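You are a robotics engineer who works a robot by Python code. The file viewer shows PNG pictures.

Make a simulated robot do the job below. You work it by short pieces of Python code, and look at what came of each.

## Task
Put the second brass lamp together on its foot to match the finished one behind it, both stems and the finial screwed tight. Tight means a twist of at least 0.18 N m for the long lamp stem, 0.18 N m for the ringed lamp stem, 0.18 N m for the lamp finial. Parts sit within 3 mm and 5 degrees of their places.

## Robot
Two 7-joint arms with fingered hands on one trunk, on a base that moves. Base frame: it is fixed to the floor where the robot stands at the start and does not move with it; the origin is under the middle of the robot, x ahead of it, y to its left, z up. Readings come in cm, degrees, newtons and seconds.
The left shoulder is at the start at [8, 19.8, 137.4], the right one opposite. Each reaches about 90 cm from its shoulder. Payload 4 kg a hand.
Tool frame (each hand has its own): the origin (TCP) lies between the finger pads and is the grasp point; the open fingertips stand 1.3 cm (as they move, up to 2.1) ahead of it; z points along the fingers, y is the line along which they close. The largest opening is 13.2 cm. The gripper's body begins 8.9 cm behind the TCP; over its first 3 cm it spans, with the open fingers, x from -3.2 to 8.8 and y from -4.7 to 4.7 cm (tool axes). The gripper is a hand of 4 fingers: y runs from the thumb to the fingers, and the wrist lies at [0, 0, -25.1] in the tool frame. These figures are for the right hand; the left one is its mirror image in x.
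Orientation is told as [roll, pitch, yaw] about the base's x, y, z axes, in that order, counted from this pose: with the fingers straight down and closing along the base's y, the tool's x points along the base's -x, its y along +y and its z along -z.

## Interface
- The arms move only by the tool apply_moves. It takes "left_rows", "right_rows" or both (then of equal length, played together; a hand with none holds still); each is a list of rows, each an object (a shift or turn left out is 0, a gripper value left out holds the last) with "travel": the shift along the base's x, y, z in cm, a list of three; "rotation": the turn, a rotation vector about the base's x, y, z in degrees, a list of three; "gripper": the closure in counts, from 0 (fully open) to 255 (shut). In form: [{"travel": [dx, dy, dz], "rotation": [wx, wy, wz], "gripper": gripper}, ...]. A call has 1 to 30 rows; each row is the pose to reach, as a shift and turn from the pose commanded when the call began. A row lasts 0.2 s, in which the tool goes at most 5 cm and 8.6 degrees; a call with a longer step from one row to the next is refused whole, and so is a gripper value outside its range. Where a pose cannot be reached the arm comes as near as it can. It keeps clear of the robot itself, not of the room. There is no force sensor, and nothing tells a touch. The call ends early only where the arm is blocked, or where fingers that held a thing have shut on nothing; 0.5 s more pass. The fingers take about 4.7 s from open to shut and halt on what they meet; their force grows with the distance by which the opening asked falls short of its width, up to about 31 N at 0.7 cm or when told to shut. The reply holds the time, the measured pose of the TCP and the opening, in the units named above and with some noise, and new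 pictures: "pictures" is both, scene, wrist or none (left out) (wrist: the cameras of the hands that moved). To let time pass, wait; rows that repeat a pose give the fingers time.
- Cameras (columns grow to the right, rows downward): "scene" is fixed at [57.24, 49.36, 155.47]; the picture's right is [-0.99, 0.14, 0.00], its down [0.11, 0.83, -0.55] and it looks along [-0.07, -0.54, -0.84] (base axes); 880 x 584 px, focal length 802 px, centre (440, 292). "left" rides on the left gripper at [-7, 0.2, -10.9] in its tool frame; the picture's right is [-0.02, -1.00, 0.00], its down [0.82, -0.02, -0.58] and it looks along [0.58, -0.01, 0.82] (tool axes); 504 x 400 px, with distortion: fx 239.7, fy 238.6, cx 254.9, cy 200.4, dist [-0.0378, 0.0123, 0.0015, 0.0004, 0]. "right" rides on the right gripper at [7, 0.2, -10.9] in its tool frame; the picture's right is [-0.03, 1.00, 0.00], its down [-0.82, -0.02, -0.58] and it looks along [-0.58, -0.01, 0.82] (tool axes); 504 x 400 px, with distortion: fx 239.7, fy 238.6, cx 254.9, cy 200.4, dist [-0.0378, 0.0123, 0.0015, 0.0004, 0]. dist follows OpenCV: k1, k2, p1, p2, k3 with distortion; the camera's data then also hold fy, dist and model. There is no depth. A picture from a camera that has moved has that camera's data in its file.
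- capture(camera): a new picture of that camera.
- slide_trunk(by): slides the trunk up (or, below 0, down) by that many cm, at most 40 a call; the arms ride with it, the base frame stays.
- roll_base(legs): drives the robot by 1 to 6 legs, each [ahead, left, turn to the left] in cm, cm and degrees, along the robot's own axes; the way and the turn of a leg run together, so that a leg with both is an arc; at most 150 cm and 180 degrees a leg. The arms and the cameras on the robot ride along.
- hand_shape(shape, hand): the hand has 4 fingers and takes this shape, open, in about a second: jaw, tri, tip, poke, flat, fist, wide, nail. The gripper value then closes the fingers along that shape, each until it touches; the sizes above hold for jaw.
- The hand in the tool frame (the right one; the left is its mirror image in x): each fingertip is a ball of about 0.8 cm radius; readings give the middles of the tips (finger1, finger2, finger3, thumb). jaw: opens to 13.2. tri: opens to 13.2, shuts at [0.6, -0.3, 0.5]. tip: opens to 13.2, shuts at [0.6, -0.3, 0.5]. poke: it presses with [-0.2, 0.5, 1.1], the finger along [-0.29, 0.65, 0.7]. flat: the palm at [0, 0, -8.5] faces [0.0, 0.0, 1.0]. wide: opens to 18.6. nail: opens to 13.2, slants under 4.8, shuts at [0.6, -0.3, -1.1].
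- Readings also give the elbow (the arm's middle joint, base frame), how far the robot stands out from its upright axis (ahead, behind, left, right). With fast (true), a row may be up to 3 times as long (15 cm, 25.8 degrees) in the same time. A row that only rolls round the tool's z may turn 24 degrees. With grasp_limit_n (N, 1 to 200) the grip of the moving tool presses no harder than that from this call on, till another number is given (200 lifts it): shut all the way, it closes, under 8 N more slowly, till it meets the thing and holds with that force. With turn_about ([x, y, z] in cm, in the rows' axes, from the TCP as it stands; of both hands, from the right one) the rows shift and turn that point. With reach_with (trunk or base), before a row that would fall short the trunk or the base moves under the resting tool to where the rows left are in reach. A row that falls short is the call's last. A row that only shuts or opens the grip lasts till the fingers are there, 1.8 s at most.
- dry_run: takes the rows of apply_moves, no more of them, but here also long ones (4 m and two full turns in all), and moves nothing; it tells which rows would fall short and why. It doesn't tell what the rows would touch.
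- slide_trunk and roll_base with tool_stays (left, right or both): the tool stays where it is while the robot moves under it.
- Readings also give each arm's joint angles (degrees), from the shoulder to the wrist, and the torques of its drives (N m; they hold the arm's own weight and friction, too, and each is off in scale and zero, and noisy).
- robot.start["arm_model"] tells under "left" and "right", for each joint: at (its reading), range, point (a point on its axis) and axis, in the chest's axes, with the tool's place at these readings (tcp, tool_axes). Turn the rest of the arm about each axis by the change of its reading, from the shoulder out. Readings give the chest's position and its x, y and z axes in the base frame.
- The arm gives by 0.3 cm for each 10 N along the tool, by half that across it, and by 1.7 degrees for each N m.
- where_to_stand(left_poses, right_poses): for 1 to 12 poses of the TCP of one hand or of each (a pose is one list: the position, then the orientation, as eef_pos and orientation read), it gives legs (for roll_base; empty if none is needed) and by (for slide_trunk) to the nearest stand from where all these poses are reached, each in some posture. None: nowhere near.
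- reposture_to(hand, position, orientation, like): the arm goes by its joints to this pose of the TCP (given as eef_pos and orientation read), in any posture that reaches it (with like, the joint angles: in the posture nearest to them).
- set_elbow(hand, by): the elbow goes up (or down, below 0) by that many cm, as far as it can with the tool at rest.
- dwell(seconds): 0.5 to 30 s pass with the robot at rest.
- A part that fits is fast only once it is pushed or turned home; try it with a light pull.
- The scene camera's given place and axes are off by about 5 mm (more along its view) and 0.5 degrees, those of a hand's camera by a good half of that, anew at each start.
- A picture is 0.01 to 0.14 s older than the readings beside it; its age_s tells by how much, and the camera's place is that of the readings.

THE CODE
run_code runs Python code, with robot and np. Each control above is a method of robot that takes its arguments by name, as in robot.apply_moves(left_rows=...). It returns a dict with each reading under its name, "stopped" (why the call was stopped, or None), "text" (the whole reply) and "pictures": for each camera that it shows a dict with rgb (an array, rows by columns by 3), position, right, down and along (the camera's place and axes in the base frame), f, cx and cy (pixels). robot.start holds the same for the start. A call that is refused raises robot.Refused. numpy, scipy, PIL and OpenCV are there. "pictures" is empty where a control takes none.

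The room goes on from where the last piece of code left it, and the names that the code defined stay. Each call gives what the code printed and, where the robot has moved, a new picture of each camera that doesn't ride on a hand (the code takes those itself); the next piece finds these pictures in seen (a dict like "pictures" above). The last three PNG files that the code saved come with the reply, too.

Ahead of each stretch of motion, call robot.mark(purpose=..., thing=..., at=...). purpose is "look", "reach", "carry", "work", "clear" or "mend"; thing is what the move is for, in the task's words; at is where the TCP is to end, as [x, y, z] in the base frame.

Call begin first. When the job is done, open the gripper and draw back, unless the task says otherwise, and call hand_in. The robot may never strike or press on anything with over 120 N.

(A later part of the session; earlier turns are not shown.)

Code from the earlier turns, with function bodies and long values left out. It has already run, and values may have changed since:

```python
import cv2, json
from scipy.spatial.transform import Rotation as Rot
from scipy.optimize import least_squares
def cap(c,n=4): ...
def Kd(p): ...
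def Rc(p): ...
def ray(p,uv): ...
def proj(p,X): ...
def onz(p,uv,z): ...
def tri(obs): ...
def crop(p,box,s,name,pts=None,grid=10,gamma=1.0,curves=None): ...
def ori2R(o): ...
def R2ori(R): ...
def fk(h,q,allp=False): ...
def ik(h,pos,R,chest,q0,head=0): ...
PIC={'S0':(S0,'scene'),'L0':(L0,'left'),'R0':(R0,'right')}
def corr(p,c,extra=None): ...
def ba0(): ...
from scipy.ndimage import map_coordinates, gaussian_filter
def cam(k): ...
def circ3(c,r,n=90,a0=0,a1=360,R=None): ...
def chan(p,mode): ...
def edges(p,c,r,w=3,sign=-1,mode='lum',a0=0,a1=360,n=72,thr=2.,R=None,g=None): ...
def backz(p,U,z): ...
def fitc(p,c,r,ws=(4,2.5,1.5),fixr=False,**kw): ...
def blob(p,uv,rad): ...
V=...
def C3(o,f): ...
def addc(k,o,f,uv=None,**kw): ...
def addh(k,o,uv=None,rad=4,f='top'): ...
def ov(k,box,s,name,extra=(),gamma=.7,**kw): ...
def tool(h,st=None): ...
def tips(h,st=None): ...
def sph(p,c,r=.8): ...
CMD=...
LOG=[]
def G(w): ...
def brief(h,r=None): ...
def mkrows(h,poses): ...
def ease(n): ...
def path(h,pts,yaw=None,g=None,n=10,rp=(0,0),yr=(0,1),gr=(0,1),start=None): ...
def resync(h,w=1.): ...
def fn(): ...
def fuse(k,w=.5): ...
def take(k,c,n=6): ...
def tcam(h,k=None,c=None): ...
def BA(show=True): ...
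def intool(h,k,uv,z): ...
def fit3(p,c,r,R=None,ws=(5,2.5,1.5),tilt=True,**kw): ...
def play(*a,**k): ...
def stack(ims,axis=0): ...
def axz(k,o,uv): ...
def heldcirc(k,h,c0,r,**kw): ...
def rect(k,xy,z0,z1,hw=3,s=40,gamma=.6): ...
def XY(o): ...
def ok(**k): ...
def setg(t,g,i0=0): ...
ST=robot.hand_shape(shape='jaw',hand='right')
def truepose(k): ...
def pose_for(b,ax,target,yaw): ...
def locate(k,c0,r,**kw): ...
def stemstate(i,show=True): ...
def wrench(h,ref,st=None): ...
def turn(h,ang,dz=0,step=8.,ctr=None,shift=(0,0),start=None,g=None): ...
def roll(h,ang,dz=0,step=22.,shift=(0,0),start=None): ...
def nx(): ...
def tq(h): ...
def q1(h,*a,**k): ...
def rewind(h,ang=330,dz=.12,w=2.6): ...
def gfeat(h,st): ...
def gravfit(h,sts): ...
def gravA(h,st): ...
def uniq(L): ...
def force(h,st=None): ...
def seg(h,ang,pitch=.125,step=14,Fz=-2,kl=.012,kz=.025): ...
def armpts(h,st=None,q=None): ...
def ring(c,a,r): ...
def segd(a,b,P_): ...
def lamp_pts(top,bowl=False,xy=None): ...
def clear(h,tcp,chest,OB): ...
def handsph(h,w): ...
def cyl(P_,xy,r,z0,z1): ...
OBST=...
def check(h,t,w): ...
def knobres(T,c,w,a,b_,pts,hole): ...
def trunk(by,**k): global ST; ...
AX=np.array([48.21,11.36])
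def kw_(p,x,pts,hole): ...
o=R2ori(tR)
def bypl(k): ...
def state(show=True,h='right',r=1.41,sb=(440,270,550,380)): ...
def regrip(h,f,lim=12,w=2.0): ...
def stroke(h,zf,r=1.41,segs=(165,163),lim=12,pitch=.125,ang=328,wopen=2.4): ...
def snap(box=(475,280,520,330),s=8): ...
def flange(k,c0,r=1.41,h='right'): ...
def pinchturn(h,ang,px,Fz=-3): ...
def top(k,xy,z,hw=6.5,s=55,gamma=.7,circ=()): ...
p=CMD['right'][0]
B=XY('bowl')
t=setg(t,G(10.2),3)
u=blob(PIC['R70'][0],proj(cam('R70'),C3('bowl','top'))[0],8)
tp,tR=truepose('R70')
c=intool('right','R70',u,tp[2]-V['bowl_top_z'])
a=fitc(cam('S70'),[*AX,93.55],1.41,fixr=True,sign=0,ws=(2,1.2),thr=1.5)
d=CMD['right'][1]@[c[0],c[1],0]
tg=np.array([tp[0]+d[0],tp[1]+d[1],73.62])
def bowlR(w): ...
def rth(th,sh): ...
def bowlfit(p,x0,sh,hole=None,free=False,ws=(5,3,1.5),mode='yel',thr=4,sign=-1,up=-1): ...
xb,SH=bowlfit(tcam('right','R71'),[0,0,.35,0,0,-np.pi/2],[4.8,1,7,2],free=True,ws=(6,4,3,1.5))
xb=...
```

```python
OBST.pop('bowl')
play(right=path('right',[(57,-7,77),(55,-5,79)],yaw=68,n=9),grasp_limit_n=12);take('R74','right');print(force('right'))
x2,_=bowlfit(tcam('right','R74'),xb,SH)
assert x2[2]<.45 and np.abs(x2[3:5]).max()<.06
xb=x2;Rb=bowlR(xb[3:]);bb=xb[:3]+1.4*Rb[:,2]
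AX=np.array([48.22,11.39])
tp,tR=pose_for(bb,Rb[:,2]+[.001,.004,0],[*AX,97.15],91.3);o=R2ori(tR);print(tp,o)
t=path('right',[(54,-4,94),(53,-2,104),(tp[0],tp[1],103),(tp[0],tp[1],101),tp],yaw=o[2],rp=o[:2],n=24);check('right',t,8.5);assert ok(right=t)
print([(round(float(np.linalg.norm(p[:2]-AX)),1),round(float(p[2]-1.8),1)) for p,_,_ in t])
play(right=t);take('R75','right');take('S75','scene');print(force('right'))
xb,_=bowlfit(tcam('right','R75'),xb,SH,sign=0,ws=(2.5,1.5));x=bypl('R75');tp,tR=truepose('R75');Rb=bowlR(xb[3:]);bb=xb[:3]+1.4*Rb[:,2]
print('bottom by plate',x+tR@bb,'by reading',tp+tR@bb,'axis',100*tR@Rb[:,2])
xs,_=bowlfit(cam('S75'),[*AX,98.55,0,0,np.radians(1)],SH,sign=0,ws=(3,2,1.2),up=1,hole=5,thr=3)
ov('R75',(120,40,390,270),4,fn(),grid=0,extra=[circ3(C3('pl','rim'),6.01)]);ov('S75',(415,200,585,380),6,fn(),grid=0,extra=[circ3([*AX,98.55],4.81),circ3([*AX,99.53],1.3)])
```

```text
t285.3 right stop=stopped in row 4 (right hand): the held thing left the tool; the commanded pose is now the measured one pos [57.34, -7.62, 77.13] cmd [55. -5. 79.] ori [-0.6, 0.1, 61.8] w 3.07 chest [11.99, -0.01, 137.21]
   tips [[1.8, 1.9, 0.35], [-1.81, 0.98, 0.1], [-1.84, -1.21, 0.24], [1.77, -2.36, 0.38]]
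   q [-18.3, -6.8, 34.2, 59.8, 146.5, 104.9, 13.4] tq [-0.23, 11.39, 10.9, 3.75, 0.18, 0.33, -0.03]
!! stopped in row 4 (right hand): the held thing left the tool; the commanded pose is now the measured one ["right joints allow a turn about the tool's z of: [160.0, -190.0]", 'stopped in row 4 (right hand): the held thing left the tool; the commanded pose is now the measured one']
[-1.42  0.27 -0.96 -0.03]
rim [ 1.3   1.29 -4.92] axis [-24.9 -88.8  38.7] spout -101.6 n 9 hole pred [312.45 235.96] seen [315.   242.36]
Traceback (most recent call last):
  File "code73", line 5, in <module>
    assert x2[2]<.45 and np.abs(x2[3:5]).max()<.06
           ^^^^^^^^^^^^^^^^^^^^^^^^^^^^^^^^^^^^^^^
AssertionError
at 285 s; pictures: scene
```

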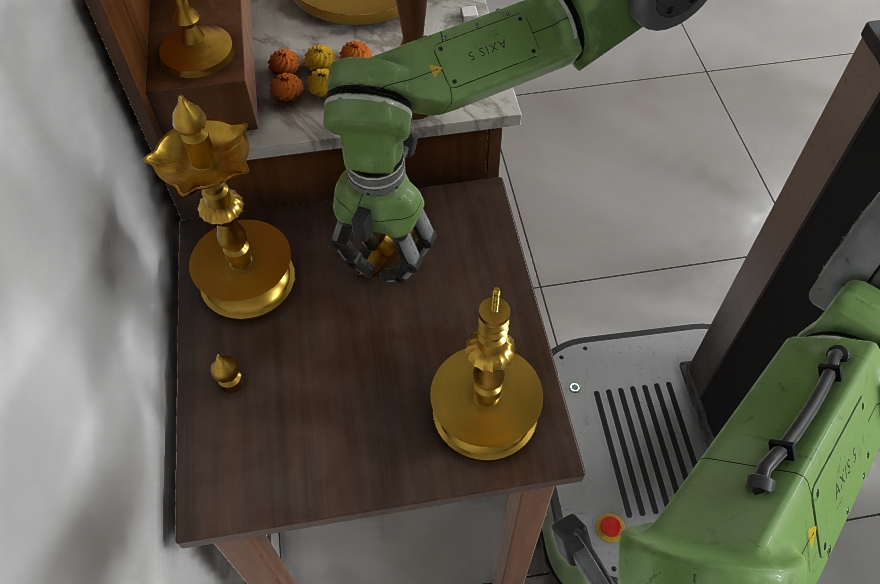

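```python
CMD['right']=[np.array(ST['right_eef_pos'],float),ori2R(ST['right_orientation'])]
print(ST['text'][:2500])
take('S75','scene'); take('R75','right')
from PIL import Image
Image.fromarray(PIC['S75']['rgb']).save(fn())
Image.fromarray(PIC['R75']['rgb']).resize((1260,1000),Image.LANCZOS).save(fn())
print(proj(cam('S75'),np.array([57.3,-7.6,73])))
import inspect
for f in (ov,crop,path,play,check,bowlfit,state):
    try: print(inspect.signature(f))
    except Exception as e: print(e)
```

```text
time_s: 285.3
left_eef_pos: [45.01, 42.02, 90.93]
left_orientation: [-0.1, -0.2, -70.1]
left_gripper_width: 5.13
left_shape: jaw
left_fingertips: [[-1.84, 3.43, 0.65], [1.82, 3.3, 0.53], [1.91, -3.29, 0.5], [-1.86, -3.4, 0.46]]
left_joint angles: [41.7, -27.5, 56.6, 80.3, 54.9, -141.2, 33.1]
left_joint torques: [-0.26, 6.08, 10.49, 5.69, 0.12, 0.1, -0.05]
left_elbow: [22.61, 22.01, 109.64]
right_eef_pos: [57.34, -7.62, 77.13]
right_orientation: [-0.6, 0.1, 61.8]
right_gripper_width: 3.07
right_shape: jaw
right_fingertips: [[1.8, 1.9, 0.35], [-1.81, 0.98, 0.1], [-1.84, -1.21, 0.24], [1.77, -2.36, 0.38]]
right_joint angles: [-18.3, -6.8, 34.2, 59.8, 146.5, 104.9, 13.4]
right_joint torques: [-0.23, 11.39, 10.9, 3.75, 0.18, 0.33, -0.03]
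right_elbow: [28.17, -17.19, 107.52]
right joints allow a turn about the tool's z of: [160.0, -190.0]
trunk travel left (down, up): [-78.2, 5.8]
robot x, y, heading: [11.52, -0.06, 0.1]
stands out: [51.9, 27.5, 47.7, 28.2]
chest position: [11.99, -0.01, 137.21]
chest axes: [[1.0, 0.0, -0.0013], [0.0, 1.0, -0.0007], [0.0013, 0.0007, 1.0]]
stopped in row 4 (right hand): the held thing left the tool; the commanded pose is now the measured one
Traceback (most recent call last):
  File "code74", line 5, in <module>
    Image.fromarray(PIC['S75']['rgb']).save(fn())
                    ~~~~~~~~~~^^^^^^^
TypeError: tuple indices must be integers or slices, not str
at 285 s; pictures: none, as the robot has not moved
```

```python
import inspect
from PIL import Image
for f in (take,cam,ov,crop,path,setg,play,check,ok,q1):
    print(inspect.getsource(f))
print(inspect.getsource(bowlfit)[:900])
Image.fromarray(cam('S75')['rgb']).save(fn())
Image.fromarray(cam('R75')['rgb']).resize((1260,1000),Image.LANCZOS).save(fn())
u=proj(cam('S75'),np.array([57.3,-7.6,73]))[0];print(u)
ov('S75',(int(u[0])-80,int(u[1])-80,int(u[0])+80,int(u[1])+60),7,fn(),grid=0)
```

```text
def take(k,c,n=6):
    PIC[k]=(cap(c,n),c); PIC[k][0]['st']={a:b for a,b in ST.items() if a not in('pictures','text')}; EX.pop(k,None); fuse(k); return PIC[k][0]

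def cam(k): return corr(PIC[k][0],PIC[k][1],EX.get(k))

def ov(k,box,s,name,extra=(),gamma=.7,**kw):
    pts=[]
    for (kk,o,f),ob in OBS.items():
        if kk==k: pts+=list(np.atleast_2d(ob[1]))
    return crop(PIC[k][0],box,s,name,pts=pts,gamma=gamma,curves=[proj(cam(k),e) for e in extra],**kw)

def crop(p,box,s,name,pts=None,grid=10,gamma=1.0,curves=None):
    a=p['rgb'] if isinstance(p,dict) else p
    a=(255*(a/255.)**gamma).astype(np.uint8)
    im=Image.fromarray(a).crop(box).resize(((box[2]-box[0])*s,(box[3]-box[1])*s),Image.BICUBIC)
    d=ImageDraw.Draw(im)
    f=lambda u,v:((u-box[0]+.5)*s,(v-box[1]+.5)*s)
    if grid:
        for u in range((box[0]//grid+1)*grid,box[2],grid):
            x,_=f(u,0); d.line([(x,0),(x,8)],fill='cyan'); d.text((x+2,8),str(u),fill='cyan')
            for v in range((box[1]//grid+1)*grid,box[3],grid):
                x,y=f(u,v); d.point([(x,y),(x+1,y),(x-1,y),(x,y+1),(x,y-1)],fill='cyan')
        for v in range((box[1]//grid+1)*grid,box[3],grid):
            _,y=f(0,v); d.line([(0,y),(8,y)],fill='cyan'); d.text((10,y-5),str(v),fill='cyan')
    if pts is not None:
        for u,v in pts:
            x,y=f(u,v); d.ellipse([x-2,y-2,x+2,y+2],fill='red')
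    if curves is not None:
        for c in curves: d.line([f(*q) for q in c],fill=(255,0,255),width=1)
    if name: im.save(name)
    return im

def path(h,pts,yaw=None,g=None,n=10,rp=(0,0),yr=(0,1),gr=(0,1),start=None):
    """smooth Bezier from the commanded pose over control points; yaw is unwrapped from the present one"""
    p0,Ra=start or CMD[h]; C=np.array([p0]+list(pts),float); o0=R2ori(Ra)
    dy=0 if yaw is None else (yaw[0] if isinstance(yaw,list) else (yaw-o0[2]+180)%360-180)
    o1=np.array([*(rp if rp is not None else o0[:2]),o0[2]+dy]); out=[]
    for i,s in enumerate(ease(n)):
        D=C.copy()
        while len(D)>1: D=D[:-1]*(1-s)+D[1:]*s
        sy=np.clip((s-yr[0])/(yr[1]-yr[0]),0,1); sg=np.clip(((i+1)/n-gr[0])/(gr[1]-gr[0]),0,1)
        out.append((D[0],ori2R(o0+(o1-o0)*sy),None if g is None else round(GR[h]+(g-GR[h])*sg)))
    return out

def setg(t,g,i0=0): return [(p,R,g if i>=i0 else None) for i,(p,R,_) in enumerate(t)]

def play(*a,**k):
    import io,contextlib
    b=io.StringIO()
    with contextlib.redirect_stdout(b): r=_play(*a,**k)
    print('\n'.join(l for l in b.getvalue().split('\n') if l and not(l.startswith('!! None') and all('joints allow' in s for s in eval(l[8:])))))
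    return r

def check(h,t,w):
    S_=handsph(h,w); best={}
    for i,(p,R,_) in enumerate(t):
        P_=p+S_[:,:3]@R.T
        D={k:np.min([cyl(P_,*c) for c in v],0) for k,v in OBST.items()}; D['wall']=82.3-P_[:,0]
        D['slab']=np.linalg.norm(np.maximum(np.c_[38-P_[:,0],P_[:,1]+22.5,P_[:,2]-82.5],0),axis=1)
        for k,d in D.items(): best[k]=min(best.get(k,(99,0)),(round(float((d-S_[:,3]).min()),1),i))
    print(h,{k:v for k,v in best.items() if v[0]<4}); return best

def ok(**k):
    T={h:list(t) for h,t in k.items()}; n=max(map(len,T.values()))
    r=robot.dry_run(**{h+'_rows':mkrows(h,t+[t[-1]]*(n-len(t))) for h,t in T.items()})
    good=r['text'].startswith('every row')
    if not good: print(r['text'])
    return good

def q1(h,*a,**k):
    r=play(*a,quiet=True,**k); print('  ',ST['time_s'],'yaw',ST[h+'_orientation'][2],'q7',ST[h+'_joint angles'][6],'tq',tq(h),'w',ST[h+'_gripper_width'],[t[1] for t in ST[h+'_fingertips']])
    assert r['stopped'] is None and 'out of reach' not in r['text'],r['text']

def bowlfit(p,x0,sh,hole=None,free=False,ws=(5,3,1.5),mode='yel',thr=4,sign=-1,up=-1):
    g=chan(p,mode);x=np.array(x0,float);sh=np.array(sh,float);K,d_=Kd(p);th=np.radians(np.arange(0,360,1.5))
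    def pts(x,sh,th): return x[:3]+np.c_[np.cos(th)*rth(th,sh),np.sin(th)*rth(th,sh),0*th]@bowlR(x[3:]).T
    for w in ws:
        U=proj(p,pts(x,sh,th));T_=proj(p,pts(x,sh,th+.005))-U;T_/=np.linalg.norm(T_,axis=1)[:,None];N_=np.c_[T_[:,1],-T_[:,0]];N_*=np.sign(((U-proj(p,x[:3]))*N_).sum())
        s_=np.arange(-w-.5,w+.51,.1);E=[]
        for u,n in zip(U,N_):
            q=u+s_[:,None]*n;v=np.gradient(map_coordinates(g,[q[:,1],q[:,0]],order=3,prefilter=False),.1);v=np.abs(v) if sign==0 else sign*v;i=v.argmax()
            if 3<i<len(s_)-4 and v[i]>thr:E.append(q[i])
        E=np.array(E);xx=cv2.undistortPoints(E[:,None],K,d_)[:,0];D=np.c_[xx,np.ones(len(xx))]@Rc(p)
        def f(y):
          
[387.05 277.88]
at 285 s; pictures: p79.png, p80.png, p81.png
```

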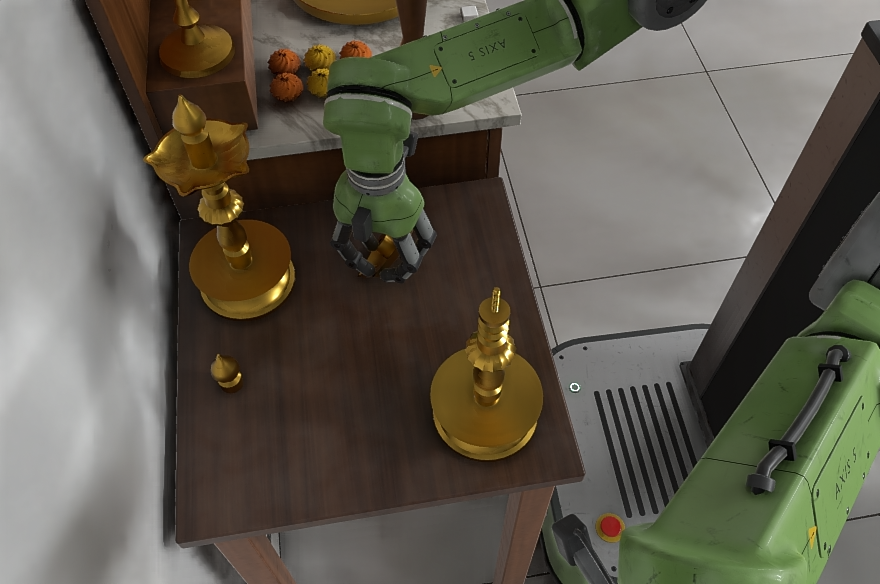

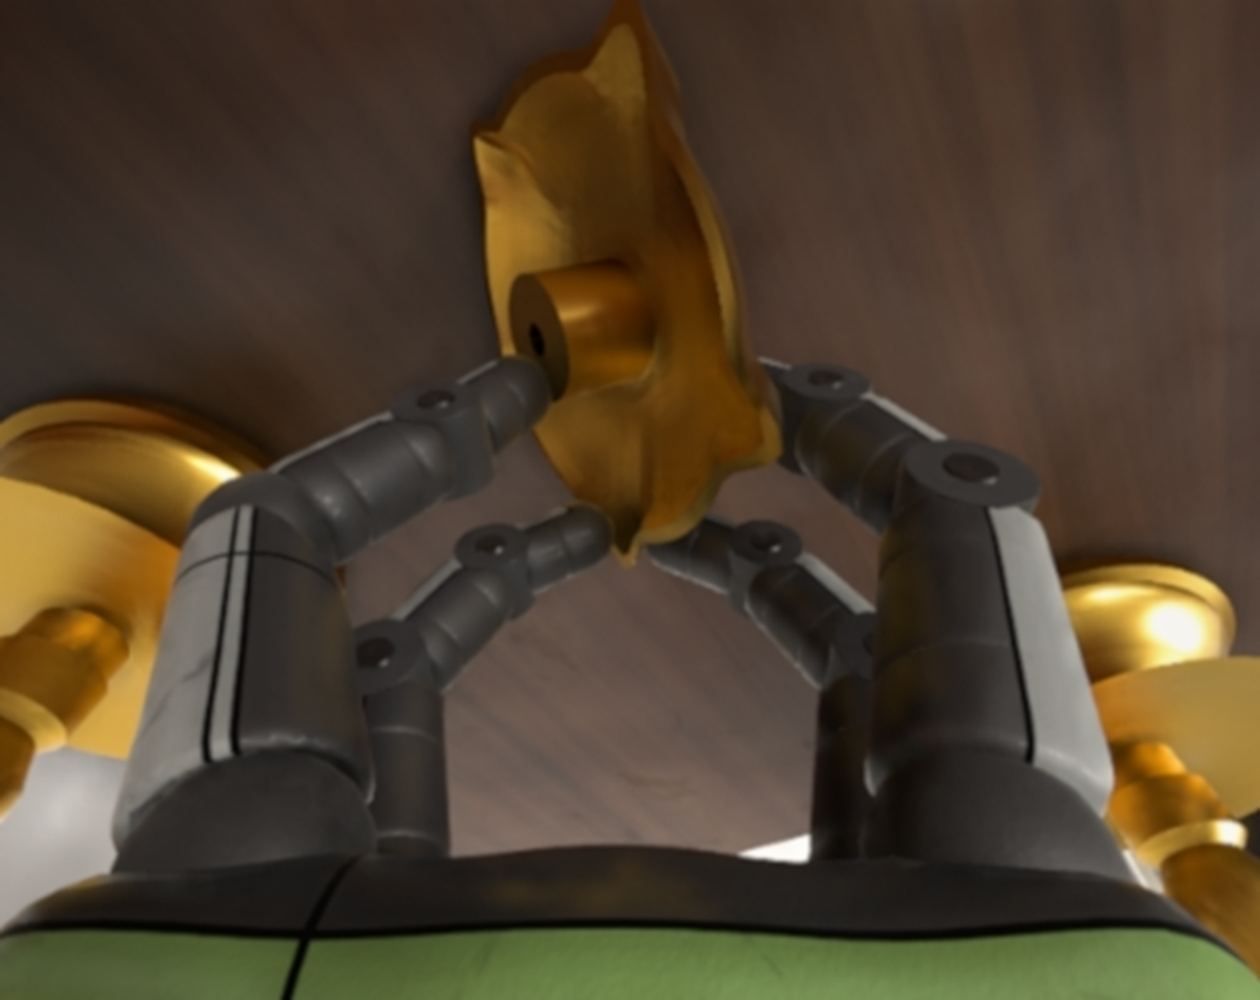

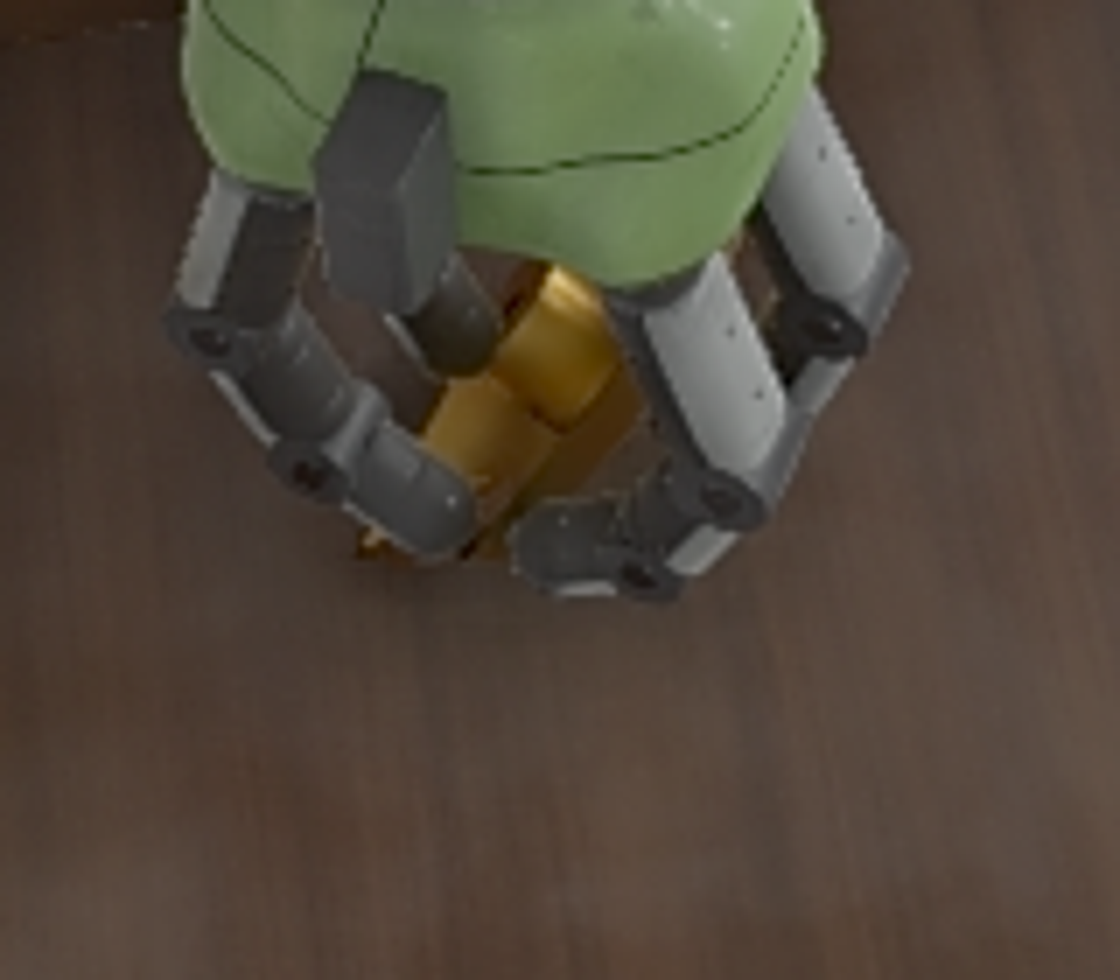

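```python
p=tcam('right','R75')
uv=np.array([[535,338],[476,130],[632,-14],[779,455],[628,567]])/2.5-.3
best=[]
for sg in(1,-1):
  for a0 in np.radians(np.arange(0,360,45)):
    def mod(x):
        R=bowlR(x[3:]);P=[[0,0,-.98]]+[[5.78*np.cos(sg*i*2*np.pi/5),5.78*np.sin(sg*i*2*np.pi/5),0] for i in range(4)]
        return x[:3]+np.array(P)@R.T
    s=least_squares(lambda x:((proj(p,mod(x))-uv)*np.array([1,1,.3,1,1])[:,None]).ravel(),[2.8,-.5,.5,-np.pi/2,0,a0]);best.append((s.cost,sg,s.x))
best.sort(key=lambda t:t[0]);print(best[0])
xb=best[0][2]
tp,tR=truepose('R75')
th=np.radians(np.arange(0,361,1.5))
def rimpts(x): return x[:3]+np.c_[np.cos(th)*rth(th,SH),np.sin(th)*rth(th,SH),0*th]@bowlR(x[3:]).T
Wp=tp+rimpts(xb)@tR.T
print('axis tool',bowlR(xb[3:])[:,2],'centre world',tp+tR@xb[:3]);print('spouts world',Wp[::48],'tool',rimpts(xb)[::48]);print('min z',Wp[:,2].min())
stack([ov('R75',(150,0,350,250),4,None,extra=[Wp],grid=0),ov('S75',(330,190,450,315),8,None,extra=[Wp],grid=0)],1)
for i,l in enumerate(LOG[:32]):
    print(i,l['time_s'],l['right_shape'],l['right_eef_pos'],l['right_orientation'][2],l['right_gripper_width'],'|',l['left_shape'],l['left_eef_pos'],l['left_orientation'][2],l['left_gripper_width'],l['right_fingertips'],l['left_fingertips'])
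for l in LOG[-5:]: print(l['time_s'],l['right_eef_pos'],l['right_fingertips'])
```

```text
jaw [63.69, 8.89, 73.62] -90.3 0.0 [[1.8, 7.37, 0.45], [-1.81, 7.42, 0.52], [-1.75, -7.41, 0.57], [1.82, -7.47, 0.52]] [[-1.86, 0.48, 0.4], [1.79, 0.16, 0.32], [1.82, -0.38, 0.48], [-1.86, -0.29, 0.4]]
3 14.4 jaw [49.23, -10.44, 89.21] 0.0 13.21 | jaw [63.71, 9.0, 74.97] -90.3 0.0 [[1.8, 7.37, 0.45], [-1.81, 7.42, 0.52], [-1.75, -7.41, 0.57], [1.82, -7.47, 0.52]] [[-1.81, 0.58, 0.5], [1.78, 0.32, 0.39], [1.76, -0.74, 0.58], [-1.86, -0.34, 0.5]]
4 26.0 tri [49.22, -10.36, 89.13] 0.0 3.56 | jaw [63.62, 8.82, 75.07] -90.3 13.12 [[1.83, 2.59, 0.54], [-1.75, 2.57, 0.51], [-1.84, -2.57, 0.52], [1.83, -2.59, 0.49]] [[-1.76, 7.42, 0.56], [1.82, 7.37, 0.49], [1.79, -7.35, 0.46], [-1.83, -7.31, 0.5]]
5 27.1 tri [49.22, -10.35, 89.13] 0.0 3.56 | jaw [63.75, 8.86, 73.34] -90.3 12.54 [[1.83, 2.59, 0.54], [-1.75, 2.57, 0.51], [-1.84, -2.57, 0.52], [1.83, -2.59, 0.49]] [[-1.78, 7.0, 0.63], [1.76, 7.01, 0.51], [1.73, -7.09, 0.56], [-1.75, -6.95, 0.62]]
6 28.6 tri [49.04, -10.45, 89.21] 0.0 3.56 | jaw [63.73, 8.83, 74.08] -90.5 10.22 [[1.83, 2.59, 0.54], [-1.75, 2.57, 0.51], [-1.84, -2.57, 0.52], [1.83, -2.59, 0.49]] [[-1.79, 4.99, 0.77], [1.84, 5.03, 0.65], [1.73, -5.51, 0.7], [-1.76, -5.33, 0.77]]
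7 31.4 tri [49.2, -10.33, 89.09] 0.0 3.56 | jaw [63.6, 10.73, 74.22] -90.3 9.2 [[1.83, 2.59, 0.54], [-1.75, 2.57, 0.51], [-1.84, -2.57, 0.52], [1.83, -2.59, 0.49]] [[-1.86, 5.11, 0.65], [1.74, 5.17, 0.63], [1.78, -5.52, 0.61], [-1.93, -5.36, 0.52]]
8 33.1 tri [49.2, -10.34, 89.13] 0.0 3.56 | jaw [63.53, 10.71, 74.19] -90.3 11.08 [[1.83, 2.59, 0.54], [-1.75, 2.57, 0.51], [-1.84, -2.57, 0.52], [1.83, -2.59, 0.49]] [[-1.8, 6.5, 0.49], [1.81, 6.36, 0.49], [1.83, -6.39, 0.53], [-1.87, -6.42, 0.5]]
9 36.4 tri [49.2, -10.33, 89.13] 0.0 3.56 | jaw [63.33, 12.64, 74.49] -90.3 3.68 [[1.83, 2.59, 0.54], [-1.75, 2.57, 0.51], [-1.84, -2.57, 0.52], [1.83, -2.59, 0.49]] [[-1.82, 2.6, 0.57], [1.76, 2.58, 0.47], [1.83, -2.7, 0.5], [-1.92, -2.8, 0.56]]
10 38.7 tri [49.23, -10.38, 89.26] 0.0 3.56 | jaw [63.36, 12.66, 73.93] -90.2 1.64 [[1.83, 2.59, 0.54], [-1.75, 2.57, 0.51], [-1.84, -2.57, 0.52], [1.83, -2.59, 0.49]] [[-1.78, 0.47, -0.05], [1.83, 0.59, 0.04], [1.76, -0.57, -0.03], [-1.72, -0.77, 0.09]]
11 45.0 tri [49.24, -10.38, 89.24] 0.0 3.56 | jaw [63.35, 12.62, 74.64] -90.3 12.58 [[1.83, 2.59, 0.54], [-1.75, 2.57, 0.51], [-1.84, -2.57, 0.52], [1.83, -2.59, 0.49]] [[-1.79, 7.09, 0.5], [1.81, 6.96, 0.51], [1.89, -7.01, 0.53], [-1.8, -7.07, 0.47]]
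12 46.1 tri [49.24, -10.38, 89.24] 0.0 3.56 | jaw [63.27, 12.73, 73.23] -90.3 12.58 [[1.83, 2.59, 0.54], [-1.75, 2.57, 0.51], [-1.84, -2.57, 0.52], [1.83, -2.59, 0.49]] [[-1.79, 7.09, 0.5], [1.81, 6.96, 0.51], [1.89, -7.01, 0.53], [-1.8, -7.07, 0.47]]
13 47.6 tri [48.95, -10.36, 89.15] 0.0 3.56 | jaw [63.52, 12.73, 74.07] -90.3 10.0 [[1.83, 2.59, 0.54], [-1.75, 2.57, 0.51], [-1.84, -2.57, 0.52], [1.83, -2.59, 0.49]] [[-1.82, 5.02, 0.73], [1.77, 4.98, 0.69], [1.81, -5.38, 0.74], [-1.84, -5.5, 0.66]]
14 49.1 tri [49.22, -10.34, 89.11] 0.0 3.56 | jaw [63.29, 12.78, 75.31] -90.3 9.17 [[1.83, 2.59, 0.54], [-1.75, 2.57, 0.51], [-1.84, -2.57, 0.52], [1.83, -2.59, 0.49]] [[-1.81, 5.12, 0.7], [1.77, 4.98, 0.69], [1.83, -5.44, 0.63], [-1.95, -5.44, 0.61]]
15 53.6 tri [49.21, -10.34, 89.1] 0.0 3.56 | jaw [48.54, 11.46, 81.01] -90.3 9.17 [[1.83, 2.59, 0.54], [-1.75, 2.57, 0.51], [-1.84, -2.57, 0.52], [1.83, -2.59, 0.49]] [[-1.81, 5.12, 0.7], [1.77, 4.98, 0.69], [1.83, -5.44, 0.63], [-1.95, -5.44, 0.61]]
16 55.4 tri [49.21, -10.34, 89.1] 0.0 3.56 | jaw [48.42, 11.37, 79.91] -90.3 9.17 [[1.83, 2.59, 0.54], [-1.75, 2.57, 0.51], [-1.84, -2.57, 0.52], [1.83, -2.59, 0.49]] [[-1.81, 5.12, 0.7], [1.77, 4.98, 0.69], [1.83, -5.44, 0.63], [-1.95, -5.44, 0.61]]
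17 56.7 tri [49.21, -10.34, 89.11] 0.0 3.56 | jaw [48.55, 11.46, 78.22] -90.3 9.17 [[1.83, 2.59, 0.54], [-1.75, 2.57, 0.51], [-1.84, -2.57, 0.52], [1.83, -2.59, 0.49]] [[-1.81, 5.12, 0.7], [1.77, 4.98, 0.69], [1.83, -5.44, 0.63], [-1.95, -5.44, 0.61]]
18 58.1 tri [49.19, -10.34, 89.11] 0.0 3.56 | jaw [48.33, 11.47, 78.24] -90.3 12.81 [[1.83, 2.59, 0.54], [-1.75, 2.57, 0.51], [-1.84, -2.57, 0.52], [1.83, -2.59, 0.49]] [[-1.71, 7.16, 0.47], [1.8, 7.3, 0.48], [1.82, -7.33, 0.45], [-1.92, -7.25, 0.5]]
19 60.6 tri [49.17, -10.32, 89.11] 0.0 3.56 | jaw [43.6, 22.12, 86.2] -78.4 12.8 [[1.83, 2.59, 0.54], [-1.75, 2.57, 0.51], [-1.84, -2.57, 0.52], [1.83, -2.59, 0.49]] [[-1.71, 7.16, 0.47], [1.8, 7.3, 0.48], [1.78, -7.17, 0.53], [-1.92, -7.25, 0.5]]
20 66.0 jaw [44.99, -1.86, 81.84] 90.2 3.58 | jaw [45.01, 42.19, 82.02] -59.8 12.8 [[1.76, 2.58, 0.45], [-1.77, 2.58, 0.55], [-1.82, -2.59, 0.52], [1.82, -2.58, 0.48]] [[-1.71, 7.16, 0.47], [1.8, 7.3, 0.48], [1.78, -7.17, 0.53], [-1.92, -7.25, 0.5]]
21 68.1 jaw [45.07, -2.11, 75.5] 90.1 3.58 | jaw [45.02, 42.19, 82.03] -59.8 12.8 [[1.76, 2.58, 0.45], [-1.77, 2.58, 0.55], [-1.82, -2.59, 0.52], [1.82, -2.58, 0.48]] [[-1.71, 7.16, 0.47], [1.8, 7.3, 0.48], [1.78, -7.17, 0.53], [-1.92, -7.25, 0.5]]
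22 69.9 jaw [45.02, -2.05, 75.47] 90.1 0.73 | jaw [45.03, 42.18, 82.03] -59.8 12.8 [[1.8, 0.59, 0.37], [-1.81, 1.07, 0.47], [-1.73, -1.31, 0.46], [1.87, -0.56, 0.3]] [[-1.71, 7.16, 0.47], [1.8, 7.3, 0.48], [1.78, -7.17, 0.53], [-1.92, -7.25, 0.5]]
23 71.2 jaw [45.03, -2.2, 77.09] 90.1 0.67 | jaw [45.04, 42.19, 82.02] -59.8 12.8 [[1.8, 0.59, 0.37], [-1.81, 1.07, 0.47], [-1.73, -1.31, 0.46], [1.87, -0.56, 0.3]] [[-1.71, 7.16, 0.47], [1.8, 7.3, 0.48], [1.78, -7.17, 0.53], [-1.92, -7.25, 0.5]]
24 76.0 jaw [48.04, 11.06, 82.5] 90.1 0.67 | jaw [45.03, 42.21, 82.0] -59.8 12.8 [[1.8, 0.59, 0.37], [-1.81, 1.07, 0.47], [-1.73, -1.31, 0.46], [1.87, -0.56, 0.3]] [[-1.71, 7.16, 0.47], [1.8, 7.3, 0.48], [1.78, -7.17, 0.53], [-1.92, -7.25, 0.5]]
25 77.8 jaw [48.21, 11.32, 81.93] 90.1 0.68 | jaw [45.02, 42.23, 82.0] -59.8 12.8 [[1.8, 0.59, 0.37], [-1.81, 1.07, 0.47], [-1.86, -1.26, 0.44], [1.87, -0.56, 0.3]] [[-1.71, 7.16, 0.47], [1.8, 7.3, 0.48], [1.78, -7.17, 0.53], [-1.92, -7.25, 0.5]]
26 80.8 jaw [48.19, 11.38, 81.89] -0.3 0.66 | jaw [45.05, 42.24, 81.98] -59.8 12.8 [[1.8, 0.59, 0.37], [-1.81, 1.07, 0.47], [-1.86, -1.26, 0.44], [1.87, -0.56, 0.3]] [[-1.71, 7.16, 0.47], [1.8, 7.3, 0.48], [1.78, -7.17, 0.53], [-1.92, -7.25, 0.5]]
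27 83.6 jaw [48.34, 11.52, 81.79] -88.3 0.66 | jaw [45.04, 42.22, 81.99] -59.8 12.8 [[1.8, 0.59, 0.37], [-1.81, 1.07, 0.47], [-1.86, -1.26, 0.44], [1.87, -0.56, 0.3]] [[-1.71, 7.16, 0.47], [1.8, 7.3, 0.48], [1.78, -7.17, 0.53], [-1.92, -7.25, 0.5]]
28 85.0 jaw [48.11, 11.24, 81.76] -88.1 2.57 | jaw [45.01, 42.21, 82.02] -59.8 12.8 [[1.83, 2.25, 0.52], [-1.87, 2.12, 0.55], [-1.79, -2.09, 0.5], [1.82, -2.15, 0.63]] [[-1.71, 7.16, 0.47], [1.8, 7.3, 0.48], [1.78, -7.17, 0.53], [-1.92, -7.25, 0.5]]
29 88.6 jaw [48.35, 11.33, 81.88] -118.1 2.57 | jaw [45.02, 42.22, 82.02] -59.9 12.8 [[1.77, 2.13, 0.44], [-1.87, 2.12, 0.55], [-1.79, -2.09, 0.5], [1.78, -2.08, 0.53]] [[-1.71, 7.16, 0.47], [1.8, 7.3, 0.48], [1.78, -7.17, 0.53], [-1.92, -7.25, 0.5]]
30 90.3 jaw [48.26, 11.38, 81.67] -118.3 0.54 | jaw [45.05, 42.22, 82.0] -59.9 12.8 [[1.83, 0.91, 0.33], [-1.78, 1.0, 0.47], [-1.85, -1.17, 0.5], [1.95, -0.45, 0.37]] [[-1.71, 7.16, 0.47], [1.8, 7.3, 0.48], [1.78, -7.17, 0.53], [-1.92, -7.25, 0.5]]
31 93.3 jaw [48.16, 11.35, 81.69] 76.7 0.43 | jaw [45.0, 42.23, 82.01] -59.8 12.8 [[1.81, 0.85, 0.45], [-1.83, 0.96, 0.47], [-1.82, -1.02, 0.45], [1.95, -0.45, 0.37]] [[-1.71, 7.16, 0.47], [1.8, 7.3, 0.48], [1.78, -7.17, 0.53], [-1.92, -7.25, 0.5]]
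279.1 [58.52, -9.55, 77.62] [[1.76, 5.85, 0.46], [-1.73, 5.94, 0.49], [-1.85, -5.94, 0.46], [1.92, -5.89, 0.5]]
280.8 [58.6, -9.32, 73.73] [[1.76, 5.85, 0.46], [-1.73, 5.94, 0.49], [-1.85, -5.94, 0.46], [1.92, -5.89, 0.5]]
282.2 [58.59, -9.31, 73.69] [[1.76, 4.93, 0.5], [-1.8, 4.98, 0.52], [-1.8, -5.13, 0.49], [1.88, -5.23, 0.49]]
283.6 [58.62, -9.37, 75.21] [[1.75, 4.91, 0.58], [-1.77, 4.9, 0.55], [-1.8, -5.13, 0.49], [1.88, -5.23, 0.49]]
285.3 [57.34, -7.62, 77.13] [[1.8, 1.9, 0.35], [-1.81, 0.98, 0.1], [-1.84, -1.21, 0.24], [1.77, -2.36, 0.38]]
at 285 s; pictures: p82.png
```

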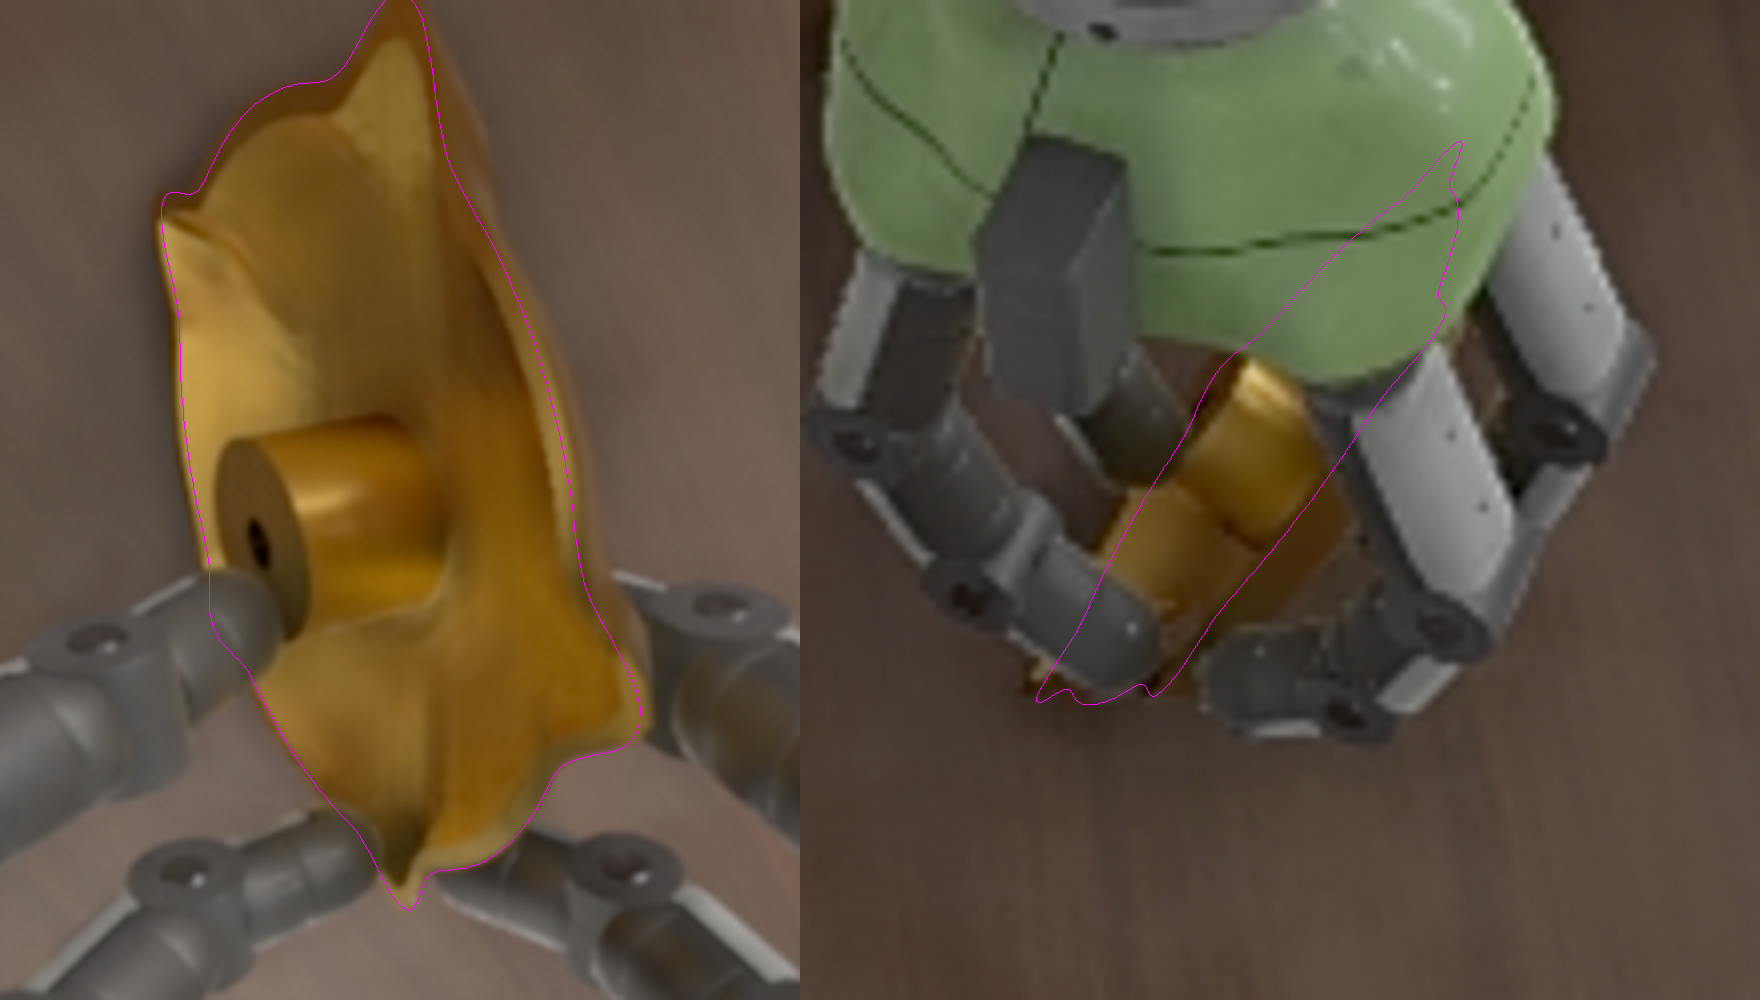

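```python
print(best[0]);print('axis tool',bowlR(xb[3:])[:,2],'world',tR@bowlR(xb[3:])[:,2],'centre world',tp+tR@xb[:3]);print('spouts world',Wp[::48],'tool',rimpts(xb)[::48]);print('min z',Wp[:,2].min())
print(tR,force('right')); print(OBST); print(list(PIC.keys()))
print({k:v for k,v in V.items() if 'bowl' in str(k) or 'plate' in str(k)})
```

```text
(np.float64(3.5328368486202977), 1, array([ 2.86, -0.92,  1.28, -0.98, -0.01,  5.39]))
axis tool [-0.01  0.83  0.56] world [-0.72  0.4  -0.57] centre world [ 56.83 -10.51  75.78]
spouts world [[ 57.37 -14.84  72.09]
 [ 53.26 -14.67  77.4 ]
 [ 54.08  -8.75  80.47]
 [ 58.7   -5.26  77.05]
 [ 60.73  -9.03  71.87]
 [ 57.37 -14.84  72.09]] tool [[ 6.41 -3.4   4.99]
 [ 8.21  0.25 -0.36]
 [ 2.6   2.29 -3.45]
 [-2.65 -0.1  -0.01]
 [-0.3  -3.61  5.21]
 [ 6.41 -3.4   4.99]]
min z 71.8087994182181
[[-0.47 -0.88  0.01]
 [-0.88  0.47 -0.01]
 [ 0.   -0.01 -1.  ]] [-1.42  0.27 -0.96 -0.03]
{'ref': [(array([ 74.42, -10.17]), 6, 72, 76.8), (array([ 74.42, -10.17]), 1.6, 72, 102.6), (array([ 74.42, -10.17]), 2.5, 85, 88), (array([ 74.42, -10.17]), 5.6, 93, 95.3)], 'lamp': [(array([48.21, 11.35]), 6, 72, 76.8), (array([48.21, 11.35]), 1.55, 72, 85.3), (array([48.21, 11.35]), 0.4, 72, 88.7), (array([48.21, 11.36]), 2.45, 85.6, 87.3), (array([48.21, 11.36]), 1.45, 87, 93.6), (array([48.21, 11.36]), 0.3, 87, 97)], 'fin': [(array([76.22,  3.71]), 1.53, 72, 76), (array([76.22,  3.71]), 1, 72, 77), (array([76.22,  3.71]), 0.4, 72, 78.5)], 'pestle': [(array([ 51. , -27.5]), 2.3, 82, 125)]}
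['S0', 'L0', 'R0', 'L1', 'R1', 'S1', 'L2', 'R2', 'S2', 'L3', 'S3', 'L4', 'L5', 'S5', 'L5b', 'L6', 'S6', 'R7', 'R8', 'L8', 'S8', 'L9', 'S9', 'R9', 'L10', 'S10', 'R10', 'L11', 'S11', 'L12', 'S12', 'L13', 'L14', 'S14', 'L15', 'S15', 'L16', 'S16', 'L17', 'S17', 'R17', 'L18', 'S18', 'L19', 'L20', 'S21', 'R21', 'L21', 'R22', 'S22', 'R23', 'R24', 'S24', 'R25', 'S25', 'R26', 'S26', 'R27', 'S27', 'R28', 'S28', 'R29', 'S29', 'R30', 'S30', 'R31', 'S31', 'R32', 'S32', 'R33', 'S33', 'R34', 'S34', 'R36', 'S36', 'R37', 'S37', 'R38', 'S38', 'R39', 'S39', 'R40', 'S40', 'L50', 'R50', 'S50', 'L51', 'L52', 'L53', 'S53', 'R53', 'L54', 'S54', 'L55', 'S55', 'L56', 'L57', 'S57', 'R58', 'S58', 'R59', 'R60', 'R61', 'S61', 'R62', 'R63', 'S63', 'R141', 'S141', 'R142', 'S142', 'R143', 'S143', 'R144', 'S144', 'R145', 'S145', 'R146', 'S146', 'R147', 'S147', 'R148', 'S148', 'R149', 'S149', 'R150', 'S150', 'R151', 'S151', 'R152', 'S152', 'R153', 'S153', 'R154', 'S154', 'R155', 'S155', 'R156', 'S156', 'R157', 'S157', 'R158', 'S158', 'R159', 'S159', 'R70', 'S70', 'R71', 'R72', 'S72', 'R73', 'R74', 'S75', 'R75']
{'plate_x': np.float64(63.755149416988715), 'plate_y': np.float64(8.918558869820426), 'bowl_x': np.float64(58.72485241897394), 'bowl_y': np.float64(-9.401663590166052), 'plate_rim_z': np.float64(72.5780853725964), 'plate_rim_r': np.float64(6.014194006063127), 'plate_top_z': np.float64(73.4546335756008), 'bowl_top_z': np.float64(74.284981160632)}
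at 285 s; pictures: none, as the robot has not moved
```

```python
c0=np.array([58.72,-9.40,72.6]);L=[]
for k in PIC:
    if k[0]=='S' or k in('R74','R75','R73'):continue
    p=cam(k);d=c0-p['position'];u=proj(p,c0)[0]
    if d@p['along']>0 and 30<u[0]<470 and 30<u[1]<370: L.append((round(np.degrees(np.arcsin(-d[2]/np.linalg.norm(d)))),round(np.linalg.norm(d)),k,u.round()))
print(sorted(L,key=lambda t:t[0])[:14])
c1=np.array([74.44,-10.16,94.3]);L=[]
for k in PIC:
    if k[0]=='S':continue
    p=cam(k);d=c1-p['position'];u=proj(p,c1)[0]
    if d@p['along']>0 and 10<u[0]<490 and 10<u[1]<370: L.append((round(np.degrees(np.arcsin(-d[2]/np.linalg.norm(d)))),round(np.linalg.norm(d)),k,u.round()))
print(sorted(L,key=lambda t:t[0])[:14])
Rb=tR@bowlR(xb[3:]);cb=tp+tR@xb[:3]
ex=[circ3(cb+Rb[:,2]*a,r,R=Rb) for a,r in((1.4,3.0),(1.4,3.6),(-.98,1.3),(1.0,1.3))]
stack([ov('R75',(170,0,330,240),5,None,extra=ex,grid=0,gamma=.5),ov('R75',(170,0,330,240),5,None,grid=0,gamma=.5)],1)
```

```text
[(33, 36, 'R40', array([326., 285.])), (34, 36, 'R29', array([328., 281.])), (34, 36, 'R30', array([329., 283.])), (34, 36, 'R34', array([328., 284.])), (34, 36, 'R38', array([329., 283.])), (36, 34, 'R28', array([ 77., 225.])), (36, 34, 'R31', array([414., 240.])), (36, 34, 'R32', array([416., 240.])), (36, 34, 'R36', array([415., 242.])), (36, 34, 'R37', array([415., 242.])), (36, 34, 'R39', array([415., 242.])), (44, 26, 'R62', array([231., 247.])), (46, 43, 'R143', array([294., 234.])), (46, 43, 'R145', array([302., 232.]))]
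[(23, 48, 'R0', array([259., 347.])), (30, 37, 'R1', array([258., 309.]))]
at 285 s; pictures: p83.png
```

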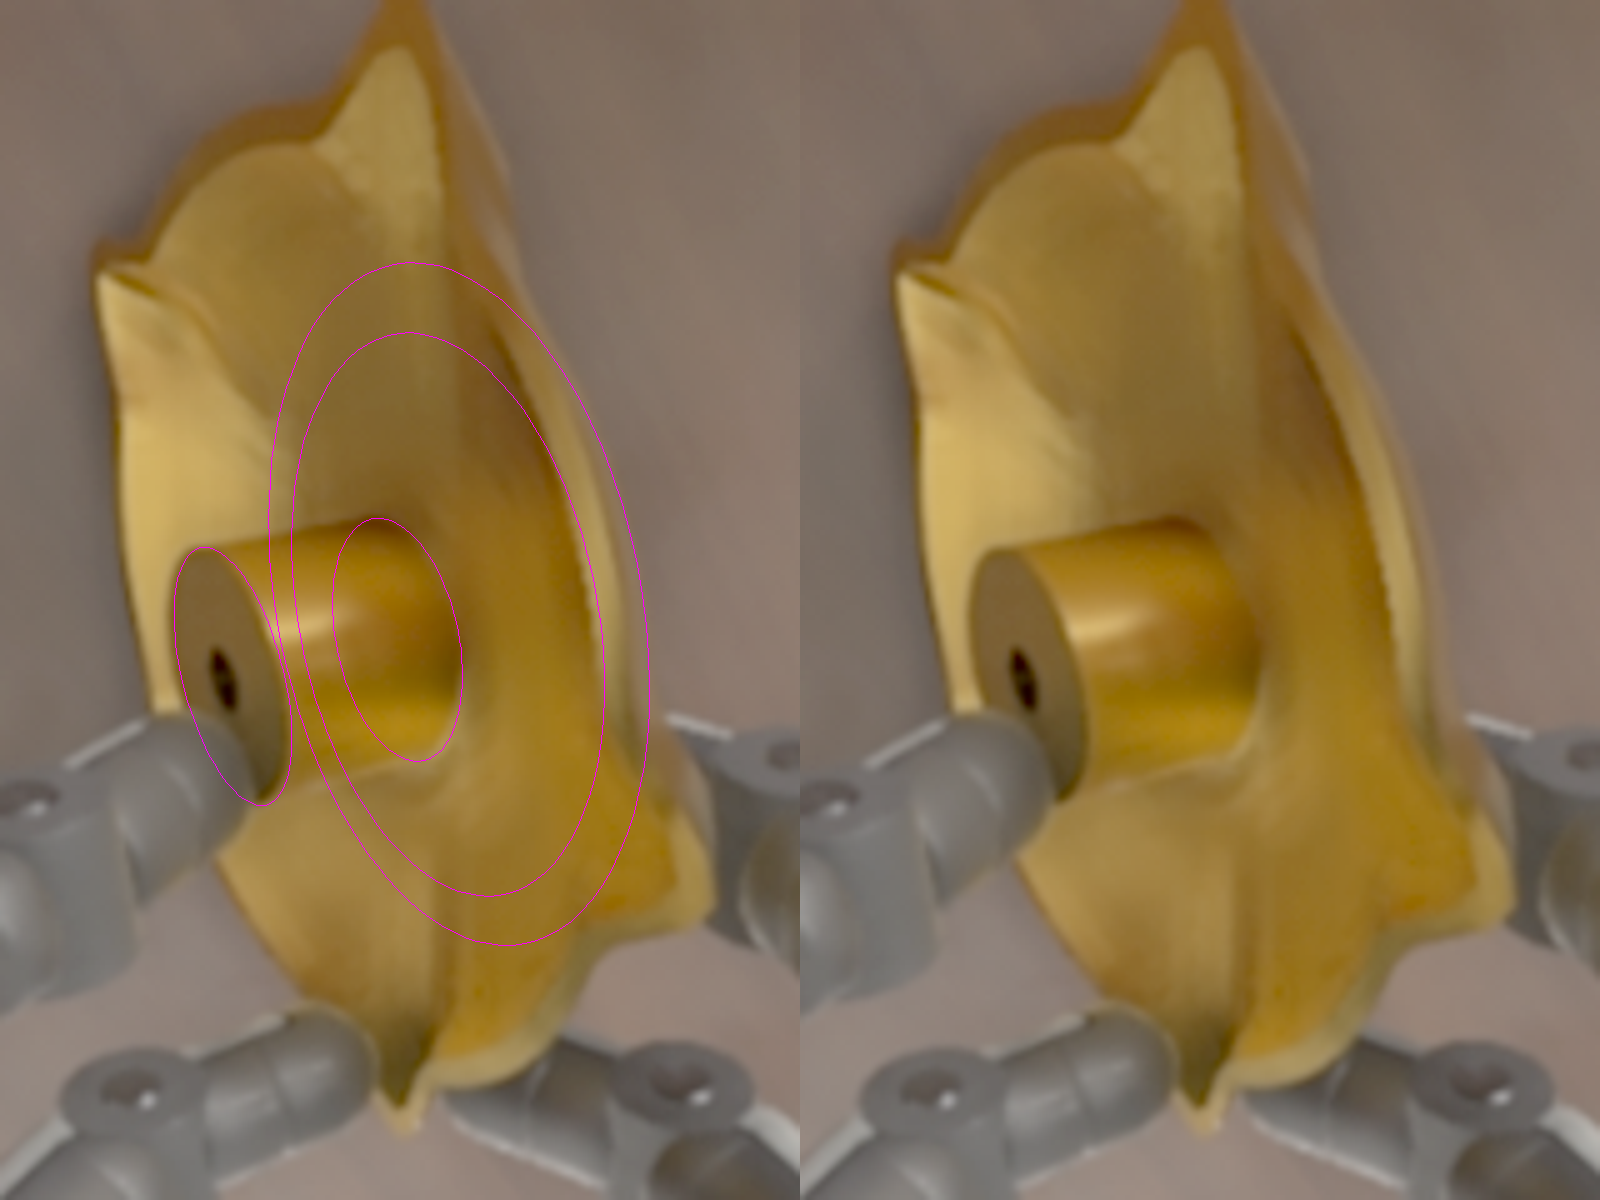

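```python
axw=Rb[:,2];eh=np.r_[axw[:2],0];eh/=np.linalg.norm(eh);hx=np.cross([0,0,1],eh);upv=np.cross(axw,hx);upv*=np.sign(upv[2])
Pv=cb+1.4*axw-3.5*upv;print('pivot',Pv,eh,hx,'tilt',np.degrees(np.arccos(-axw[2])))
p0,R0_=CMD['right'];tA=[]
for s in ease(9):
    Q=Rot.from_rotvec(hx*np.radians(33)*s).as_matrix();tA.append((Pv+Q@(p0-Pv)+[0,0,-.12*s],Q@R0_,None))
pe,Re,_=tA[-1];print(pe,R2ori(Re),'axis then',Q@axw)
for nm,q in(('f1',[1.8,1.9,.35]),('f1 open',[1.8,3.1,.5]),('f2 open',[-1.8,3.1,.5]),('joint',[1.8,4.2,-1]),('thumb',[1.8,-3.1,.5]),('wrist',[0,0,-25.1])):print(nm,pe+Re@q)
check('right',tA,3.);print(ok(right=tA))
```

```text
pivot [ 57.57 -10.91  72.1 ] [-0.88  0.48  0.  ] [-0.48 -0.88  0.  ] tilt 55.25316579763478
[55.19 -6.44 75.23] [-33.6    0.38  61.66] axis then [-0.33  0.18 -0.93]
f1 [53.11 -7.38 73.9 ]
f1 open [52.3  -6.94 73.11]
f2 open [54.01 -3.78 73.08]
joint [50.77 -6.11 73.75]
thumb [56.86 -9.38 76.54]
wrist [43.03  0.27 96.13]
right {}
True
at 285 s; pictures: scene
```

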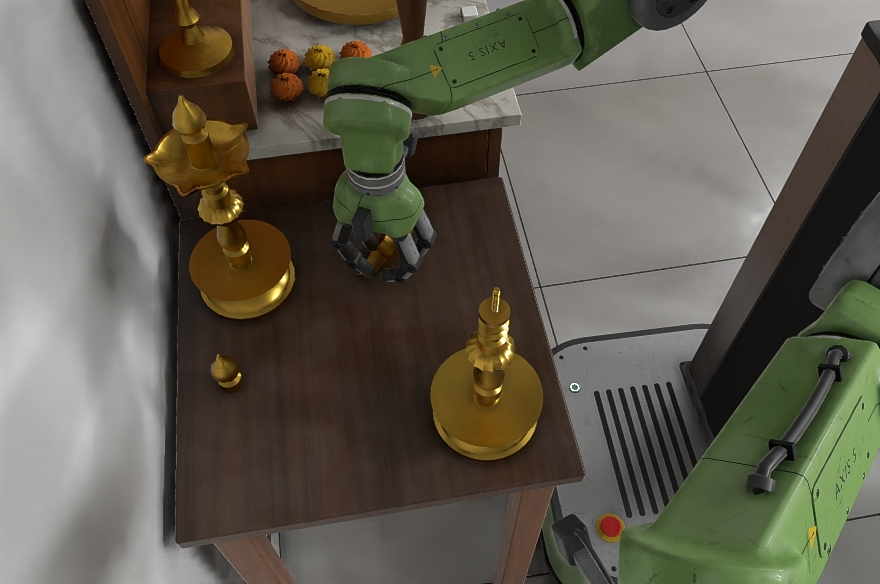

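```python
tA=[]
for s in ease(10):
    Q=Rot.from_rotvec(hx*np.radians(35)*s).as_matrix();tA.append((Pv+Q@(p0-Pv)+[0,0,-.1*s],Q@R0_,None))
robot.mark(purpose='mend',thing='oil bowl',at=[float(a) for a in tA[-1][0]])
play(right=tA);print(force('right'),ST['right_fingertips'])
take('R76','right');take('S76','scene')
tp,tR=truepose('R76');Wp=tp+rimpts(xb)@tR.T
stack([ov('R76',(130,0,380,260),4,None,extra=[Wp],grid=0),ov('S76',(330,190,460,320),8,None,extra=[Wp],grid=0)],1)
```

```text
t287.6 right stop=None pos [55.11, -6.25, 74.96] cmd [55.1  -6.39 75.1 ] ori [-35.5, 0.3, 61.6] w 2.89 chest [11.91, 0.03, 137.23]
   tips [[1.81, 1.79, 0.44], [-1.81, 0.93, 0.11], [-1.73, -1.07, 0.17], [1.78, -2.27, 0.39]]
   q [-42.4, -16.9, 25.7, 69.6, 120.4, 82.6, 57.2] tq [0.41, 7.05, 10.16, 4.45, -0.26, -0.17, -0.04]
[ 0.08  0.3   0.52 -0.02] [[1.81, 1.79, 0.44], [-1.81, 0.93, 0.11], [-1.73, -1.07, 0.17], [1.78, -2.27, 0.39]]
at 288 s; pictures: scene
```

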